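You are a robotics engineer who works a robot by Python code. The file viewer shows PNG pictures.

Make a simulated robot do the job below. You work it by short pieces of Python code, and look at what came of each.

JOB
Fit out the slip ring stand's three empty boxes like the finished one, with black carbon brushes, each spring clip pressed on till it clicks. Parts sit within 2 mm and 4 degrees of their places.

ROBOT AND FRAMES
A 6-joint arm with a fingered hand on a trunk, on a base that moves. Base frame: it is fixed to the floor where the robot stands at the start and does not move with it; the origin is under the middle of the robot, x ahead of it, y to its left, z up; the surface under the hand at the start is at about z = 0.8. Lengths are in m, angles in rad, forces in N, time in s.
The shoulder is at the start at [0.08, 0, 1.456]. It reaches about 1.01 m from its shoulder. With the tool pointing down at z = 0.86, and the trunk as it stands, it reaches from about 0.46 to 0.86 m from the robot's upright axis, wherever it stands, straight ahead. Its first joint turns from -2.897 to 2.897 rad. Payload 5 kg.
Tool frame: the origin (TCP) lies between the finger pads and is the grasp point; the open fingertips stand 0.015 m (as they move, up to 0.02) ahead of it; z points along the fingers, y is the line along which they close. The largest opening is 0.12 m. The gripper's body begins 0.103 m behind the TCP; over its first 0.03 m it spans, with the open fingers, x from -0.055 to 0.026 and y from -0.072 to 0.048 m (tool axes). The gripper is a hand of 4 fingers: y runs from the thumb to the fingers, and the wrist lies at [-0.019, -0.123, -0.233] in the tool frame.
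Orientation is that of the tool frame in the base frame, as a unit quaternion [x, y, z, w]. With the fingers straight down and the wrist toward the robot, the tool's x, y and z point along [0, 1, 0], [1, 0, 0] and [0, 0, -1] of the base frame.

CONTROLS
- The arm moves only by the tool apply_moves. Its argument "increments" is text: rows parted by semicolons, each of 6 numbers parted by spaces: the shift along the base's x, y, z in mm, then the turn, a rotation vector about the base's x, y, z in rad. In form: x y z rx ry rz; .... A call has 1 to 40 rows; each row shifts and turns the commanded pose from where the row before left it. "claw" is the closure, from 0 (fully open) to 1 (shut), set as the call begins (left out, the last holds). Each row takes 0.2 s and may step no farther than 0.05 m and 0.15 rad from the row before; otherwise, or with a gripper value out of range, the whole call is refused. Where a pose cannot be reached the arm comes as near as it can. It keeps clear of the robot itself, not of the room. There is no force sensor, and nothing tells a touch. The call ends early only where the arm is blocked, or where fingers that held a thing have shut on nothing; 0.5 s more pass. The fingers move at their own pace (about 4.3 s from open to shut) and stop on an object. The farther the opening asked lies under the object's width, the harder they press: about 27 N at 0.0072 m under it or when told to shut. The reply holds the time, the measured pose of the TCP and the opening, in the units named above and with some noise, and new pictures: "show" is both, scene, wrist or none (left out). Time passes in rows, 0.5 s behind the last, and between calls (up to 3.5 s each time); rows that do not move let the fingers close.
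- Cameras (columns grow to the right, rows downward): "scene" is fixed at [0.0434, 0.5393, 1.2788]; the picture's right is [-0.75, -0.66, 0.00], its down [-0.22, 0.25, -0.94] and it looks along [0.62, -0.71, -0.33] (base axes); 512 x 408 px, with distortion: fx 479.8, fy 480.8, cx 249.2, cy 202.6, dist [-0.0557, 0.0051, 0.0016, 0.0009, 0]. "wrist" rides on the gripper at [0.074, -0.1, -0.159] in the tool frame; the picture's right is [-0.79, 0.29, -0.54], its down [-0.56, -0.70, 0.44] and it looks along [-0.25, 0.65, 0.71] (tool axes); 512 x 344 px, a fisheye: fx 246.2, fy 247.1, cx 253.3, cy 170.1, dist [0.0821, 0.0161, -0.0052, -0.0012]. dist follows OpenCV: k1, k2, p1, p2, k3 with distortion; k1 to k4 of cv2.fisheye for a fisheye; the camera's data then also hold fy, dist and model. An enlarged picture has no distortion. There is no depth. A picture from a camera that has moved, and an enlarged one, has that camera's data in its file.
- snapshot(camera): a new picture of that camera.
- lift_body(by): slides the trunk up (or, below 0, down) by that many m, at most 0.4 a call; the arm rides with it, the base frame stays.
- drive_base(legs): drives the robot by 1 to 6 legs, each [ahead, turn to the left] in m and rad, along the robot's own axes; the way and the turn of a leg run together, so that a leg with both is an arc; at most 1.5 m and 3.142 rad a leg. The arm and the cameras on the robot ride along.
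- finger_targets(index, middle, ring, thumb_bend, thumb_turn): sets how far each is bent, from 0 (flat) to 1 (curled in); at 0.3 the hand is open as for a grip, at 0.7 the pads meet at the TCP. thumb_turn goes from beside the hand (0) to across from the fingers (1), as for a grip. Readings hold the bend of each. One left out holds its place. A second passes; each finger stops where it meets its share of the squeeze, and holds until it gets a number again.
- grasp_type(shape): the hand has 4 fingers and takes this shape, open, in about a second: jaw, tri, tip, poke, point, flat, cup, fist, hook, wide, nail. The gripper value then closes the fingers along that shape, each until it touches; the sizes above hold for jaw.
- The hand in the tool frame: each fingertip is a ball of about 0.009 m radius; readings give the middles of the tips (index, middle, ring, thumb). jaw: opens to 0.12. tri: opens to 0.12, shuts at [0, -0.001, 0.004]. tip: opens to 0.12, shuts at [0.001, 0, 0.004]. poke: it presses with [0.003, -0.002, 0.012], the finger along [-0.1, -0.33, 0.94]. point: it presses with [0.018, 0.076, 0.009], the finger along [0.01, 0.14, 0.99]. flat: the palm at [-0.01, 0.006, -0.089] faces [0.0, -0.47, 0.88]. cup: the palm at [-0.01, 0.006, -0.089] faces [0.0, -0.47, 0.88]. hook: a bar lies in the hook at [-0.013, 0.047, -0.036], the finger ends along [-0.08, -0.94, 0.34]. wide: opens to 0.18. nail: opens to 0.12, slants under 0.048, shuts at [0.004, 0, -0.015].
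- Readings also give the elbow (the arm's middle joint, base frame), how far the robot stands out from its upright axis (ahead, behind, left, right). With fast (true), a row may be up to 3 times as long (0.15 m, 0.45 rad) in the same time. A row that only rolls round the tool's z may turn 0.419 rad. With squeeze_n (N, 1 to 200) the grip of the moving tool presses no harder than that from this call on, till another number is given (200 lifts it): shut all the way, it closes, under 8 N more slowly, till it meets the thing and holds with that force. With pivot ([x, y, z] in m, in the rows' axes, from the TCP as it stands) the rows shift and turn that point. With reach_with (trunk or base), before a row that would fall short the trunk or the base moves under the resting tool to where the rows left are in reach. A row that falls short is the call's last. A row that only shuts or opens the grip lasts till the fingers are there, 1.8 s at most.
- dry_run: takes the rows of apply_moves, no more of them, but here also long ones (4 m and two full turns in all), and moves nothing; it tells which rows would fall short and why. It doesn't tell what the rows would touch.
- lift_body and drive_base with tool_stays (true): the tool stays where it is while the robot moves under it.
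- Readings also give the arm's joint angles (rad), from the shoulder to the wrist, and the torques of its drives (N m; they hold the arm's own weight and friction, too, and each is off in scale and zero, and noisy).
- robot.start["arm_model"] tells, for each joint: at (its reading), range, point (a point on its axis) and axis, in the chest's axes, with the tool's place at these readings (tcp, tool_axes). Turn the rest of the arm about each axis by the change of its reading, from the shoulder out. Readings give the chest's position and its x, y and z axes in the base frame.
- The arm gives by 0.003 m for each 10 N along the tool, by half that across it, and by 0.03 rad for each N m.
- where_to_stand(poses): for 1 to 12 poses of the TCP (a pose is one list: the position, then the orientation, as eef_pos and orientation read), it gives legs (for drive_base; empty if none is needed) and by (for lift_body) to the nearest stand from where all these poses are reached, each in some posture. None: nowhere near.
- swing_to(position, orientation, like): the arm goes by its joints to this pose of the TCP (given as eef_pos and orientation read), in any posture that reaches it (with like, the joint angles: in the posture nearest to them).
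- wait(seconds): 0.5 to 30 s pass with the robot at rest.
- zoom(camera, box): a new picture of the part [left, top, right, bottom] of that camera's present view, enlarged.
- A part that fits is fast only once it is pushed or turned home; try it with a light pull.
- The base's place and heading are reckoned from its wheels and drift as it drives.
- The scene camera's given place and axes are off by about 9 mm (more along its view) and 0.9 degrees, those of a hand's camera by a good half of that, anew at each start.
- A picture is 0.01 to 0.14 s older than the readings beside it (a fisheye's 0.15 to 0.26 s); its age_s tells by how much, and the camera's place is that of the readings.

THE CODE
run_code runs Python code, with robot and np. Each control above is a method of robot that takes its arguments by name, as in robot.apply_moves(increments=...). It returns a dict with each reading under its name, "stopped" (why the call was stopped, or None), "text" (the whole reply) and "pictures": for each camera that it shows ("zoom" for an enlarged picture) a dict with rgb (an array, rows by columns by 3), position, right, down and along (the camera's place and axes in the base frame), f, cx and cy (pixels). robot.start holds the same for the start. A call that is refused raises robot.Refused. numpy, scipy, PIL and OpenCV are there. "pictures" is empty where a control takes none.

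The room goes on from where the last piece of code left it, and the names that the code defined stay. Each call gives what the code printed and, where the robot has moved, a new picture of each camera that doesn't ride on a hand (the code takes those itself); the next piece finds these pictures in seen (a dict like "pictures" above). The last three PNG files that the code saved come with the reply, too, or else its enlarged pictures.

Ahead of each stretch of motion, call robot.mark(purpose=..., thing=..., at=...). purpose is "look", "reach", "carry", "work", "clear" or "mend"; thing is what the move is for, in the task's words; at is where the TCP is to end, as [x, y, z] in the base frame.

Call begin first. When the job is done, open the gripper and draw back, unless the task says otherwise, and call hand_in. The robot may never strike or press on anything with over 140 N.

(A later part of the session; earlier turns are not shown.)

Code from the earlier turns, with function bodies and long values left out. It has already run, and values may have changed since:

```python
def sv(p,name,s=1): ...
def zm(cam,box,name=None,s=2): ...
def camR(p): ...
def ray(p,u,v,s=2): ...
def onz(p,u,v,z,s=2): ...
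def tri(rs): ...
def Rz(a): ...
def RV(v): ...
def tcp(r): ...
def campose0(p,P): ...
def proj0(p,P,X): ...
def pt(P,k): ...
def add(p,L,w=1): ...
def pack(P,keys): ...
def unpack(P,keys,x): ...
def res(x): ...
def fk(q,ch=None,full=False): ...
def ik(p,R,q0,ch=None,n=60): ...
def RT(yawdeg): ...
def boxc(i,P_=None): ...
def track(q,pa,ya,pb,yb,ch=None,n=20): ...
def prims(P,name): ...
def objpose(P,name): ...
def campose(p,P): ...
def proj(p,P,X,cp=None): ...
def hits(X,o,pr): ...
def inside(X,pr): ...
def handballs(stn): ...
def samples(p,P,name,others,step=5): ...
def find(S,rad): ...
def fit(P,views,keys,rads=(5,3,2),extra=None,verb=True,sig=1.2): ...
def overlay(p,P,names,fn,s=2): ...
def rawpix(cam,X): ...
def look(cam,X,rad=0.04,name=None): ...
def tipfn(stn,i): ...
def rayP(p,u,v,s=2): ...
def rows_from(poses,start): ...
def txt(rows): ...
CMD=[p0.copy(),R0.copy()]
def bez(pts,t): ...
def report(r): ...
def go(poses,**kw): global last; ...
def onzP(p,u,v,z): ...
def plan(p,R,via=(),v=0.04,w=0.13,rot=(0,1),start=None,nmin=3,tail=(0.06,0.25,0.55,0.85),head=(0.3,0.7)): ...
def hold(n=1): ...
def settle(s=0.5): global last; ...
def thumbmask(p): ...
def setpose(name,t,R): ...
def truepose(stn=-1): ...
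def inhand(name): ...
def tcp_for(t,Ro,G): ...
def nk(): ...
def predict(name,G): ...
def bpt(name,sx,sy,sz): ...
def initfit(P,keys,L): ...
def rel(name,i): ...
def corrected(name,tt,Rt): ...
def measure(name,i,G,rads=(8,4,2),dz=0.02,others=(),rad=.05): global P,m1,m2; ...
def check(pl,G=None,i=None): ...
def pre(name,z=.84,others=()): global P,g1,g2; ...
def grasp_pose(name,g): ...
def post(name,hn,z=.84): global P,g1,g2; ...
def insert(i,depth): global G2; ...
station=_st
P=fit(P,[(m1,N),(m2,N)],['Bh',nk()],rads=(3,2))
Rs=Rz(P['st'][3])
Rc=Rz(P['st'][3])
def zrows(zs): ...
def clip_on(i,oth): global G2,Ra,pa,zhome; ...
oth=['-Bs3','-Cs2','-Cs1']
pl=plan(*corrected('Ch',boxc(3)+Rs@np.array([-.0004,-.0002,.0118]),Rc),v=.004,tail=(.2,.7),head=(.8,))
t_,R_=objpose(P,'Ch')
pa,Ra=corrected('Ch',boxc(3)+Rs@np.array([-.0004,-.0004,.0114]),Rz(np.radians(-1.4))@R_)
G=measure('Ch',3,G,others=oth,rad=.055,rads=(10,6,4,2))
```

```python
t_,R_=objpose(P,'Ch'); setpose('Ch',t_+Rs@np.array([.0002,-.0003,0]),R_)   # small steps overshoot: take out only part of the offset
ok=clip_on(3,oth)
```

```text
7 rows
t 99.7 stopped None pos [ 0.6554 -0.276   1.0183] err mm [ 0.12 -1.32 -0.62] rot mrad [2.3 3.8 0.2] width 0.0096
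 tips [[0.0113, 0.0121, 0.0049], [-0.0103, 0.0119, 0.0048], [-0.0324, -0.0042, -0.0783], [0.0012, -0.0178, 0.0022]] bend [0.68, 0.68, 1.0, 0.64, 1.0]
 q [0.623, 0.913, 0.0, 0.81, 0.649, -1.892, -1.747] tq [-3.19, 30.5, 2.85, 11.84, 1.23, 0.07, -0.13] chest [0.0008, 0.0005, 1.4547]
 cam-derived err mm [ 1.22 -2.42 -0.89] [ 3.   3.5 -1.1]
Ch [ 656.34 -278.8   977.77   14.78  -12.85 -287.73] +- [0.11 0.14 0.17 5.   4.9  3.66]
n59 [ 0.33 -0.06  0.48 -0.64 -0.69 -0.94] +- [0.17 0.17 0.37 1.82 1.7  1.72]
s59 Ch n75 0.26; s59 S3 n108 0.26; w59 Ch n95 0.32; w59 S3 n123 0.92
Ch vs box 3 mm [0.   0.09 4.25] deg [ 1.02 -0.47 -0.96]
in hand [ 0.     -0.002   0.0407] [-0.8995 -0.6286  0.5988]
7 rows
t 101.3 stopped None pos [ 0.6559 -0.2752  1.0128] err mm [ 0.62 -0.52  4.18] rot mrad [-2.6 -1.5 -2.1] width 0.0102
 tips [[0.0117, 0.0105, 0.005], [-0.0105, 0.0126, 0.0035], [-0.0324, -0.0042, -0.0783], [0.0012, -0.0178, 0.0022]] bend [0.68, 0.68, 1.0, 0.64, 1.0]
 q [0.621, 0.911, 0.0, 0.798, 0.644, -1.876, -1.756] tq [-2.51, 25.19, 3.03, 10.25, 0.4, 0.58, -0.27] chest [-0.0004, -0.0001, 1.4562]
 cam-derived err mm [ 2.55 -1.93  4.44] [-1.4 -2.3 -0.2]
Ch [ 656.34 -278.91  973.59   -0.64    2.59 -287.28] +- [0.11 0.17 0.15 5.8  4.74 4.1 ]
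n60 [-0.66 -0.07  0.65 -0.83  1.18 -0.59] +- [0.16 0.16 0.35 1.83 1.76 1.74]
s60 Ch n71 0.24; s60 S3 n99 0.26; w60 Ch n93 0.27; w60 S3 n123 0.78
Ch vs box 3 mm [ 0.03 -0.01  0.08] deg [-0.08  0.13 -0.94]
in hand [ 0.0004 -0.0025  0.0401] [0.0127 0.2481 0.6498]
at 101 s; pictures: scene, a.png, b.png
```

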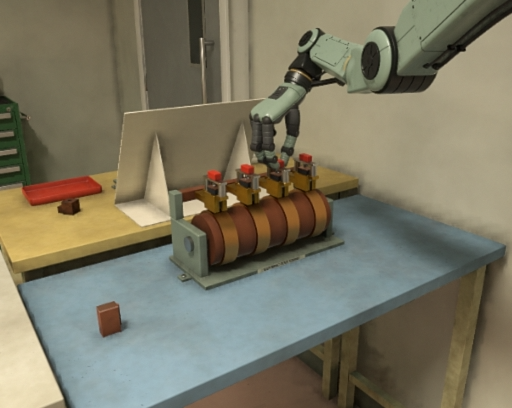

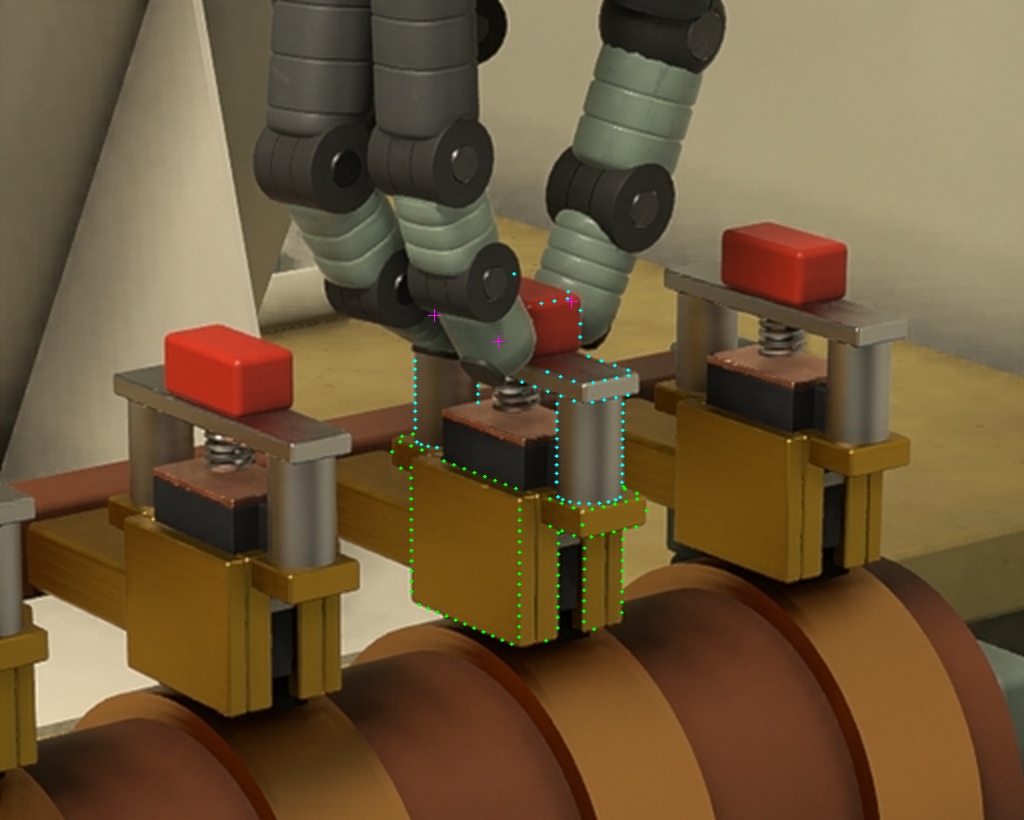

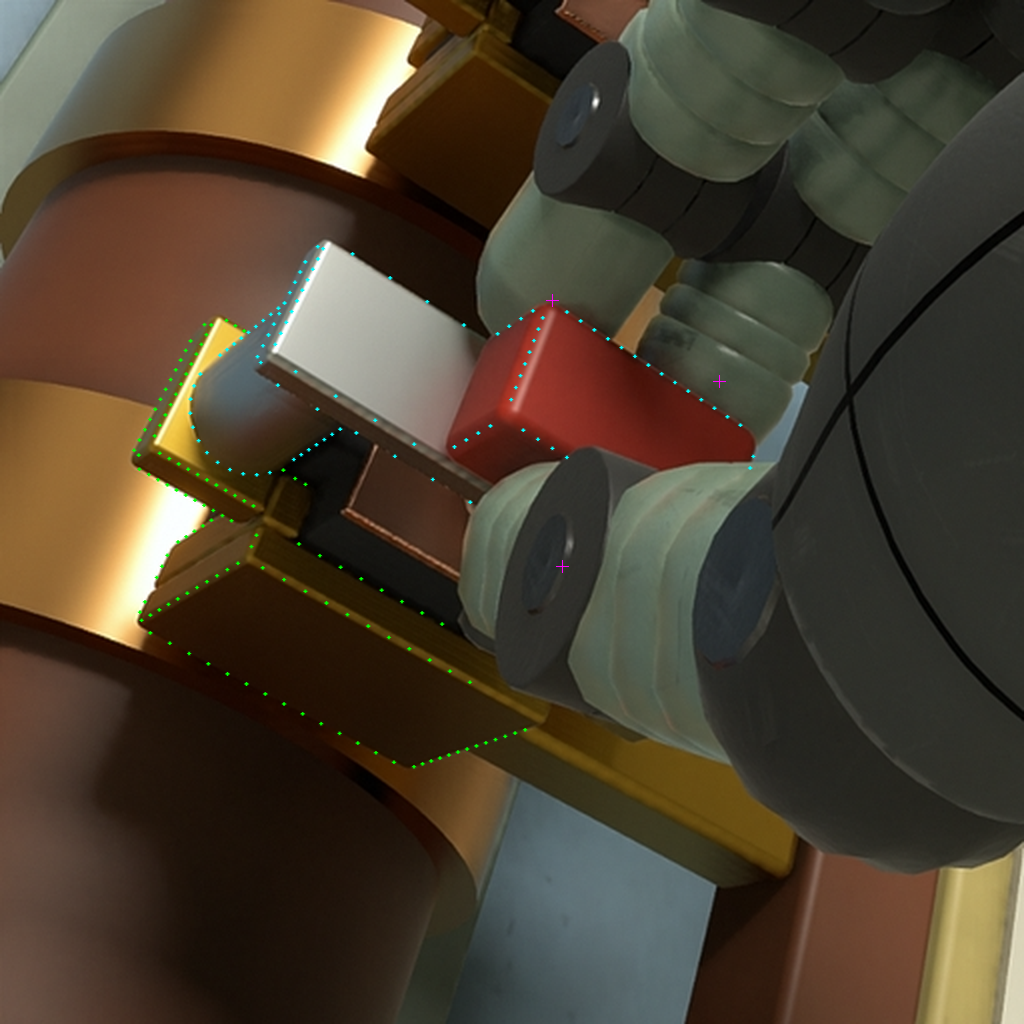

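```python
r=go(zrows([-4.5,-1.5,1,2.4,2.4,2.4])); G2=measure('Ch',3,G,others=oth,rad=.055,rads=(12,6,3,2))
```

```text
6 rows
t 102.6 stopped None pos [ 0.6558 -0.2762  1.0152] err mm [ 0.52 -1.52 -2.82] rot mrad [-0.3  0.2  0.2] width 0.0096
 tips [[0.0123, 0.0113, 0.0046], [-0.0097, 0.0119, 0.0058], [-0.0324, -0.0042, -0.0783], [0.0012, -0.0178, 0.0022]] bend [0.68, 0.68, 1.0, 0.64, 1.0]
 q [0.621, 0.908, 0.0, 0.812, 0.648, -1.887, -1.749] tq [-3.3, 35.6, 3.35, 13.59, 2.19, -0.05, -0.05] chest [0.0011, -0.0012, 1.4557]
 cam-derived err mm [ 1.06 -2.52 -3.12] [-0.4  1.1 -0.7]
Ch [ 656.19 -278.89  973.27   -2.9    17.64 -285.48] +- [0.11 0.17 0.17 6.   5.21 4.22]
n61 [ 0.75  0.03  0.55 -0.43 -0.25 -0.53] +- [0.17 0.16 0.36 1.82 1.73 1.72]
s61 Ch n69 0.26; s61 S3 n100 0.28; w61 Ch n88 0.29; w61 S3 n120 0.62
Ch vs box 3 mm [-0.12 -0.03 -0.24] deg [-0.44  0.93 -0.84]
in hand [ 0.0005 -0.0021  0.0422] [0.4332 0.9067 0.5222]
at 103 s; pictures: scene, a.png, b.png
```

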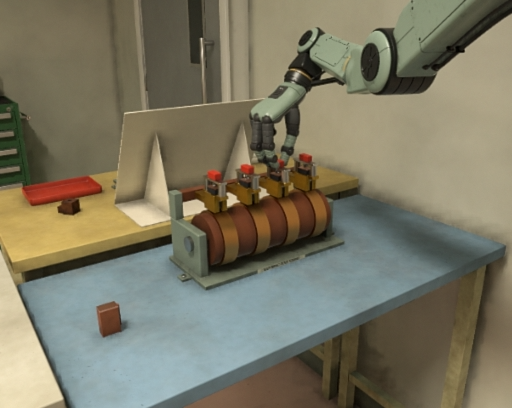

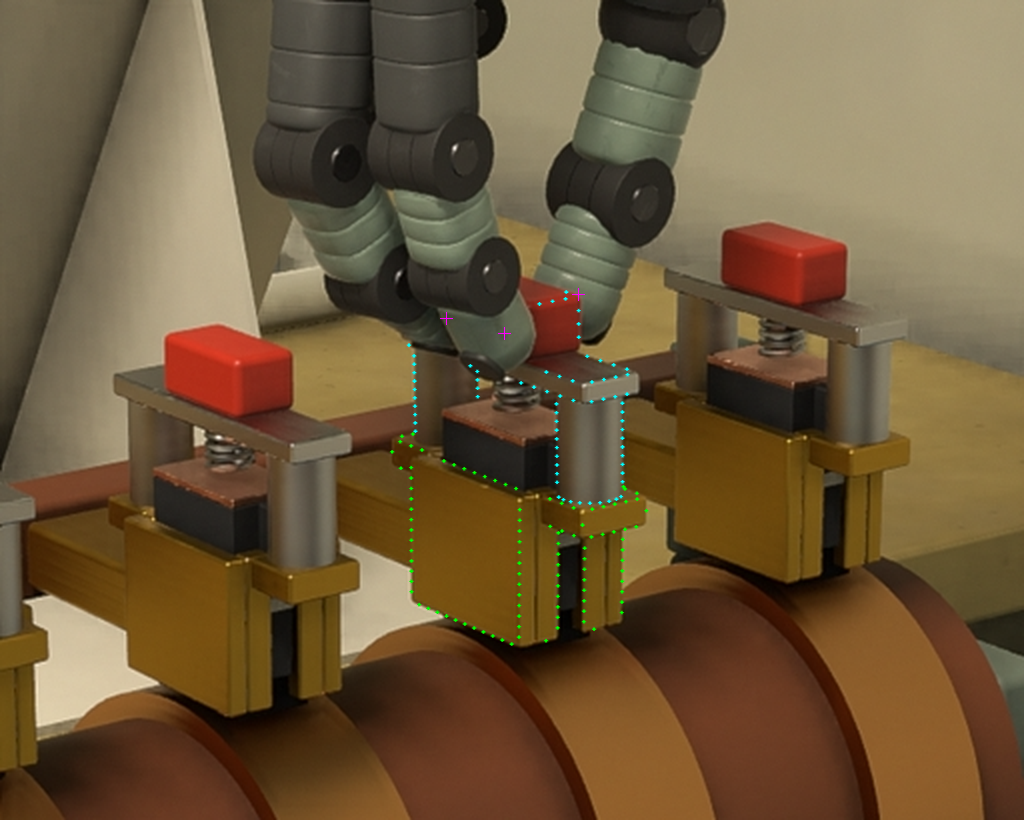

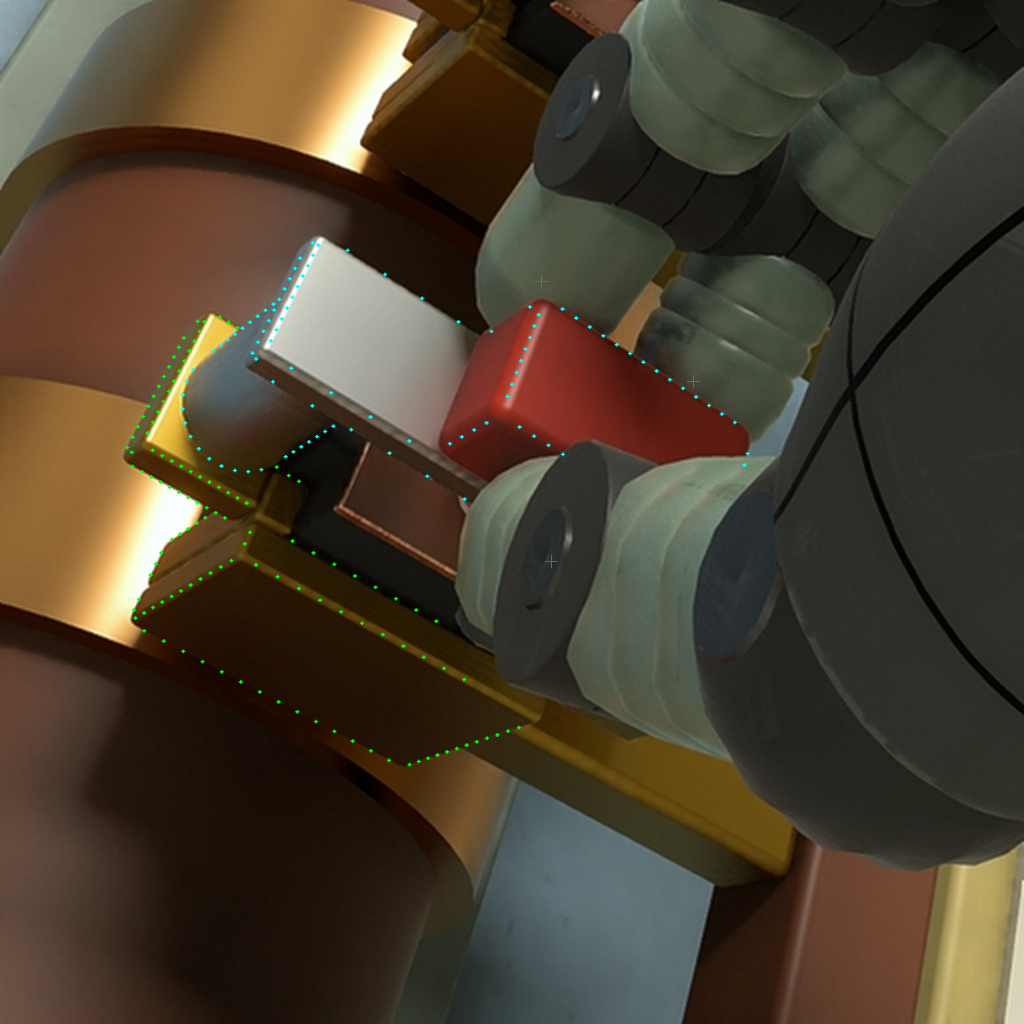

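```python
P['Cs3']=P['Ch'].copy()
pe=np.array([0.52,-0.30,1.10])
robot.mark(purpose='clear',thing='spring clip',at=[float(v) for v in pe])
r=go(zrows([0,0,0]),claw=0.73)
Re=RV([0,-0.15,0])@RT(20)
pl=plan(pe,Re,via=[CMD[0]+[0,0,.06],CMD[0]+[-.03,0.0,.07]],v=.035,rot=(.06,.8),tail=(.2,.55,.85)); check(pl,None,3)
```

```text
3 rows
t 103.7 stopped None pos [ 0.6568 -0.2758  1.0155] err mm [ 1.52 -1.12 -0.12] rot mrad [-0.6 -1.8 -2.1] width 0.0264
 tips [[0.0123, 0.0214, 0.0049], [-0.0102, 0.0221, 0.0051], [-0.0323, -0.0059, -0.0737], [0.0007, -0.0258, 0.0027]] bend [0.61, 0.61, 1.0, 0.59, 1.0]
 q [0.621, 0.911, 0.0, 0.806, 0.648, -1.883, -1.751] tq [-3.77, 29.15, 2.41, 11.65, 1.19, -0.07, -0.07] chest [-0.0009, 0.0001, 1.4562]
 cam-derived err mm [ 1.78 -1.49  0.91] [-1.7 -1.1 -0.2]
[ 0.6549 -0.2747  1.0261] 73 [-0.0024  0.0038  0.0376] [ 0.849 -1.914 -1.728] 0.0
[ 0.6518 -0.2748  1.0445] 69 [-0.0052  0.0029  0.056 ] [ 0.975 -1.941 -1.62 ] 0.0
[ 0.6471 -0.2753  1.0557] 62 [-0.0094  0.0014  0.0672] [ 1.125 -1.931 -1.476] 0.0
[ 0.6418 -0.2758  1.0632] 55 [-0.0141 -0.0005  0.0747] [ 1.257 -1.905 -1.345] 0.0
[ 0.6355 -0.2766  1.0693] 47 [-0.0196 -0.0028  0.0808] [ 1.378 -1.873 -1.222] 0.0
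[ 0.6278 -0.2777  1.0745] 40 [-0.0264 -0.0059  0.0861] [ 1.493 -1.837 -1.104] 0.0
[ 0.618  -0.2793  1.0794] 33 [-0.0352 -0.01    0.091 ] [ 1.606 -1.803 -0.991] 0.0
[ 0.6034 -0.2819  1.0846] 25 [-0.0482 -0.0164  0.0962] [ 1.721 -1.776 -0.881] 0.0
[ 0.5738 -0.2878  1.0916] 20 [-0.0749 -0.03    0.1032] [ 1.84  -1.792 -0.81 ] 0.0
[ 0.5452 -0.2941  1.0964] 20 [-0.1008 -0.0438  0.1081] [ 1.899 -1.843 -0.815] 0.0
[ 0.5267 -0.2984  1.0991] 20 [-0.1175 -0.0529  0.1107] [ 1.932 -1.875 -0.821] 0.0
[ 0.52 -0.3   1.1 ] 20 [-0.1235 -0.0562  0.1117] [ 1.943 -1.886 -0.823] 0.0
every row is in reach
at 104 s; pictures: scene
```

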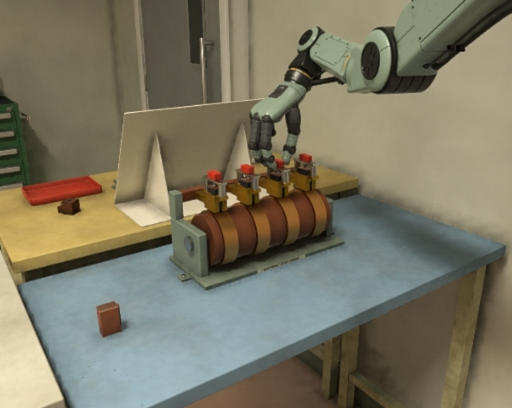

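```python
r=go(pl,claw=0.0)
```

```text
12 rows
t 106.6 stopped None pos [ 0.5214 -0.3011  1.1012] err mm [ 1.4 -1.1  1.2] rot mrad [ 1.8  2.2 -2.5] width 0.1145
 tips [[0.0107, 0.066, 0.0046], [-0.011, 0.0686, 0.005], [-0.0329, -0.008, -0.0652], [-0.0001, -0.0703, 0.0024]] bend [0.31, 0.3, 0.95, 0.33, 0.97]
 q [0.88, 0.422, 0.0, 1.941, 0.756, -1.887, -0.822] tq [-3.88, 21.08, 2.91, 11.28, 1.03, 1.14, -0.04] chest [-0.0009, -0.0001, 1.4562]
 cam-derived err mm [ 1.7  -1.4   1.11] [-1.2  1.3 -2.1]
at 107 s; pictures: scene
```

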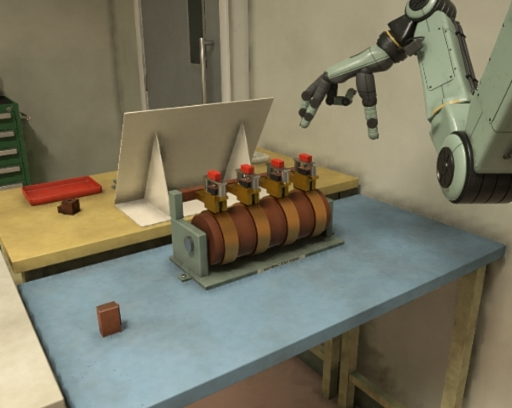

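```python
station(last)
allo=['S1','S2','S3','S4','Bs1','Bs2','Bs3','Bf','Cs1','Cs2','Cs3','Cf']; VF=[]
for i,b,c in ((1,'Bs1','Cs1'),(2,'Bs2','Cs2'),(3,'Bs3','Cs3'),(4,'Bf','Cf')):
    me=['S%d'%i,b,c]; N=me+['-'+n for n in allo if n not in me]
    VF+=[(look('scene',boxc(i)+[0,0,.005]),N),(look('wrist',boxc(i)+[0,0,.005],.05),N)]
P=fit(P,[(p,[n if n[0] in 'S-' else '-'+n for n in N]) for p,N in VF],[nk()],rads=(8,4,2),verb=False)
ex=lambda Q: np.concatenate([(Q[b][3:5])/0.02 for b in ('Bs1','Bs2','Bs3','Bf')])
P=fit(P,VF,allo[4:]+[nk()],rads=(3,2),verb=False,extra=ex)
for i,b,c in ((1,'Bs1','Cs1'),(2,'Bs2','Cs2'),(3,'Bs3','Cs3'),(4,'Bf','Cf')): rel(b,i); rel(c,i)
f1=zm('scene',[185,135,335,255],'a.png')
f2=look('wrist',boxc(2)+(boxc(3)-boxc(2))*.8,.17,'b.png')
f3=look('scene',np.r_[P['B4'][:2],.82]); overlay(f3,P,['B4'],'c.png')
```

```text
cam-derived err mm [ 1.7  -1.4   1.11] [-1.2  1.3 -2.1]
Bs1 vs box 1 mm [  0.01  -0.28 -39.44] deg [-0.04  0.27  0.07]
Cs1 vs box 1 mm [0.04 0.06 0.12] deg [ 0.16  0.03 -0.39]
Bs2 vs box 2 mm [  0.03   0.31 -39.37] deg [0.08 0.25 0.21]
Cs2 vs box 2 mm [-0.    0.1   0.18] deg [-0.06 -0.02  0.02]
Bs3 vs box 3 mm [ -0.4    0.08 -39.29] deg [-0.2   0.12 -0.64]
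Cs3 vs box 3 mm [-0.02  0.07  0.2 ] deg [-0.14 -0.04 -0.89]
Bf vs box 4 mm [ -0.14   0.02 -39.42] deg [-0.02  0.11 -0.09]
Cf vs box 4 mm [ 0.13 -0.02  0.04] deg [ 0.21 -0.06 -0.13]
at 107 s; pictures: a.png, b.png, c.png
```

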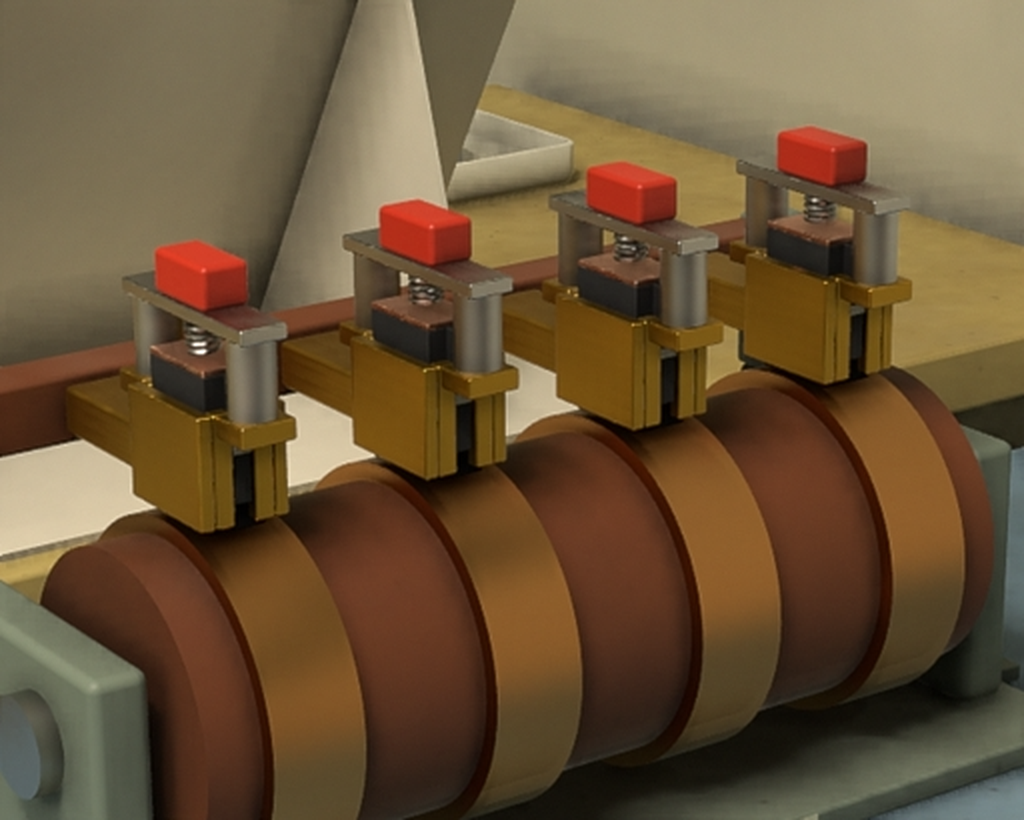

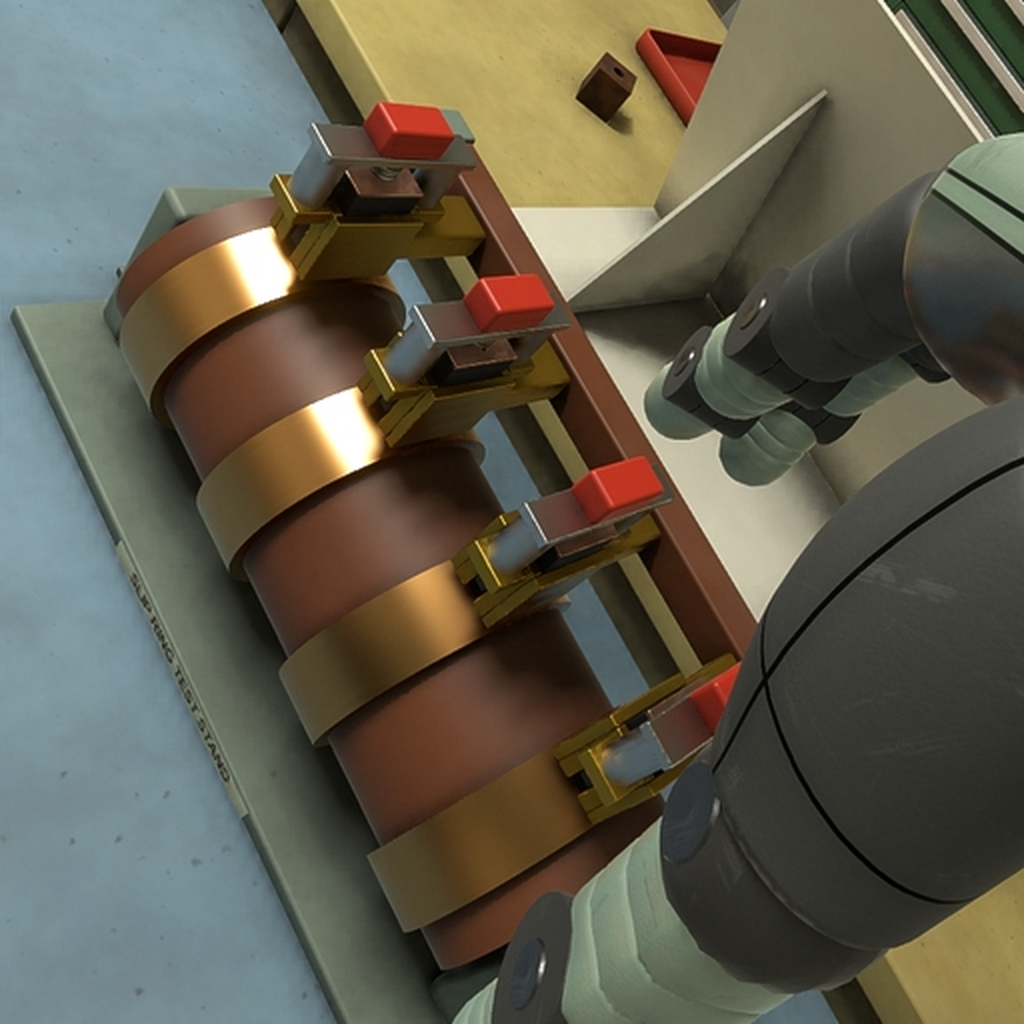

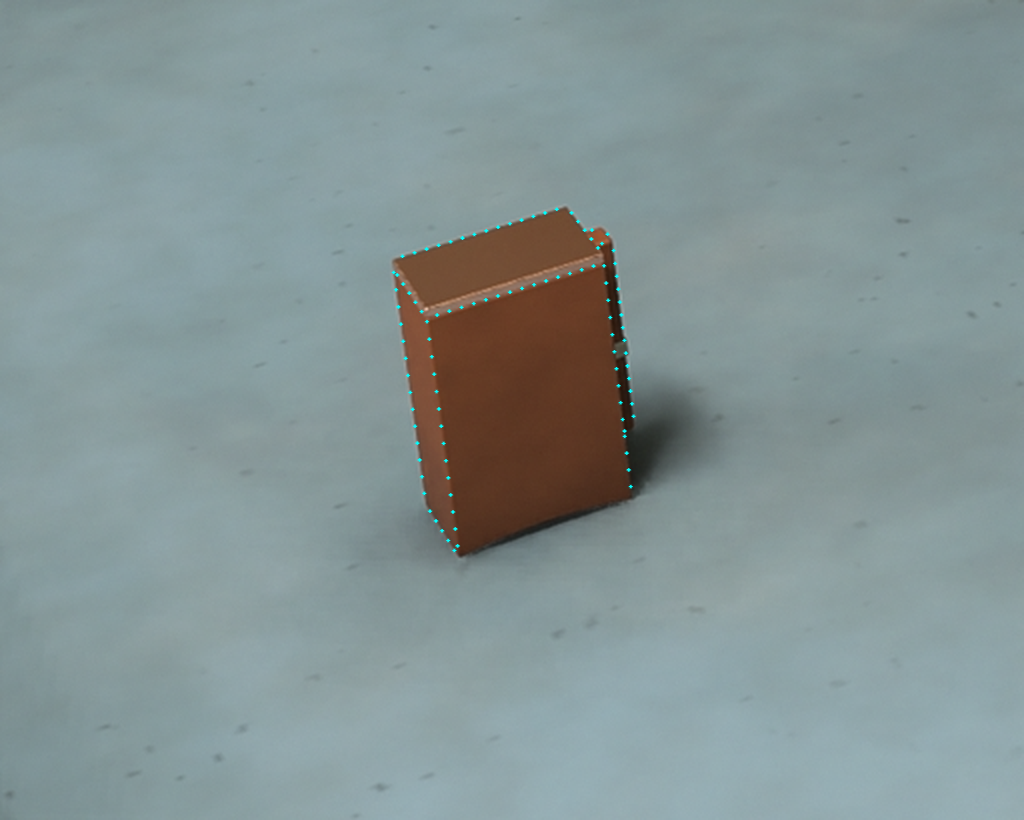

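Request:
hand_in()

```text
Handed in.
```

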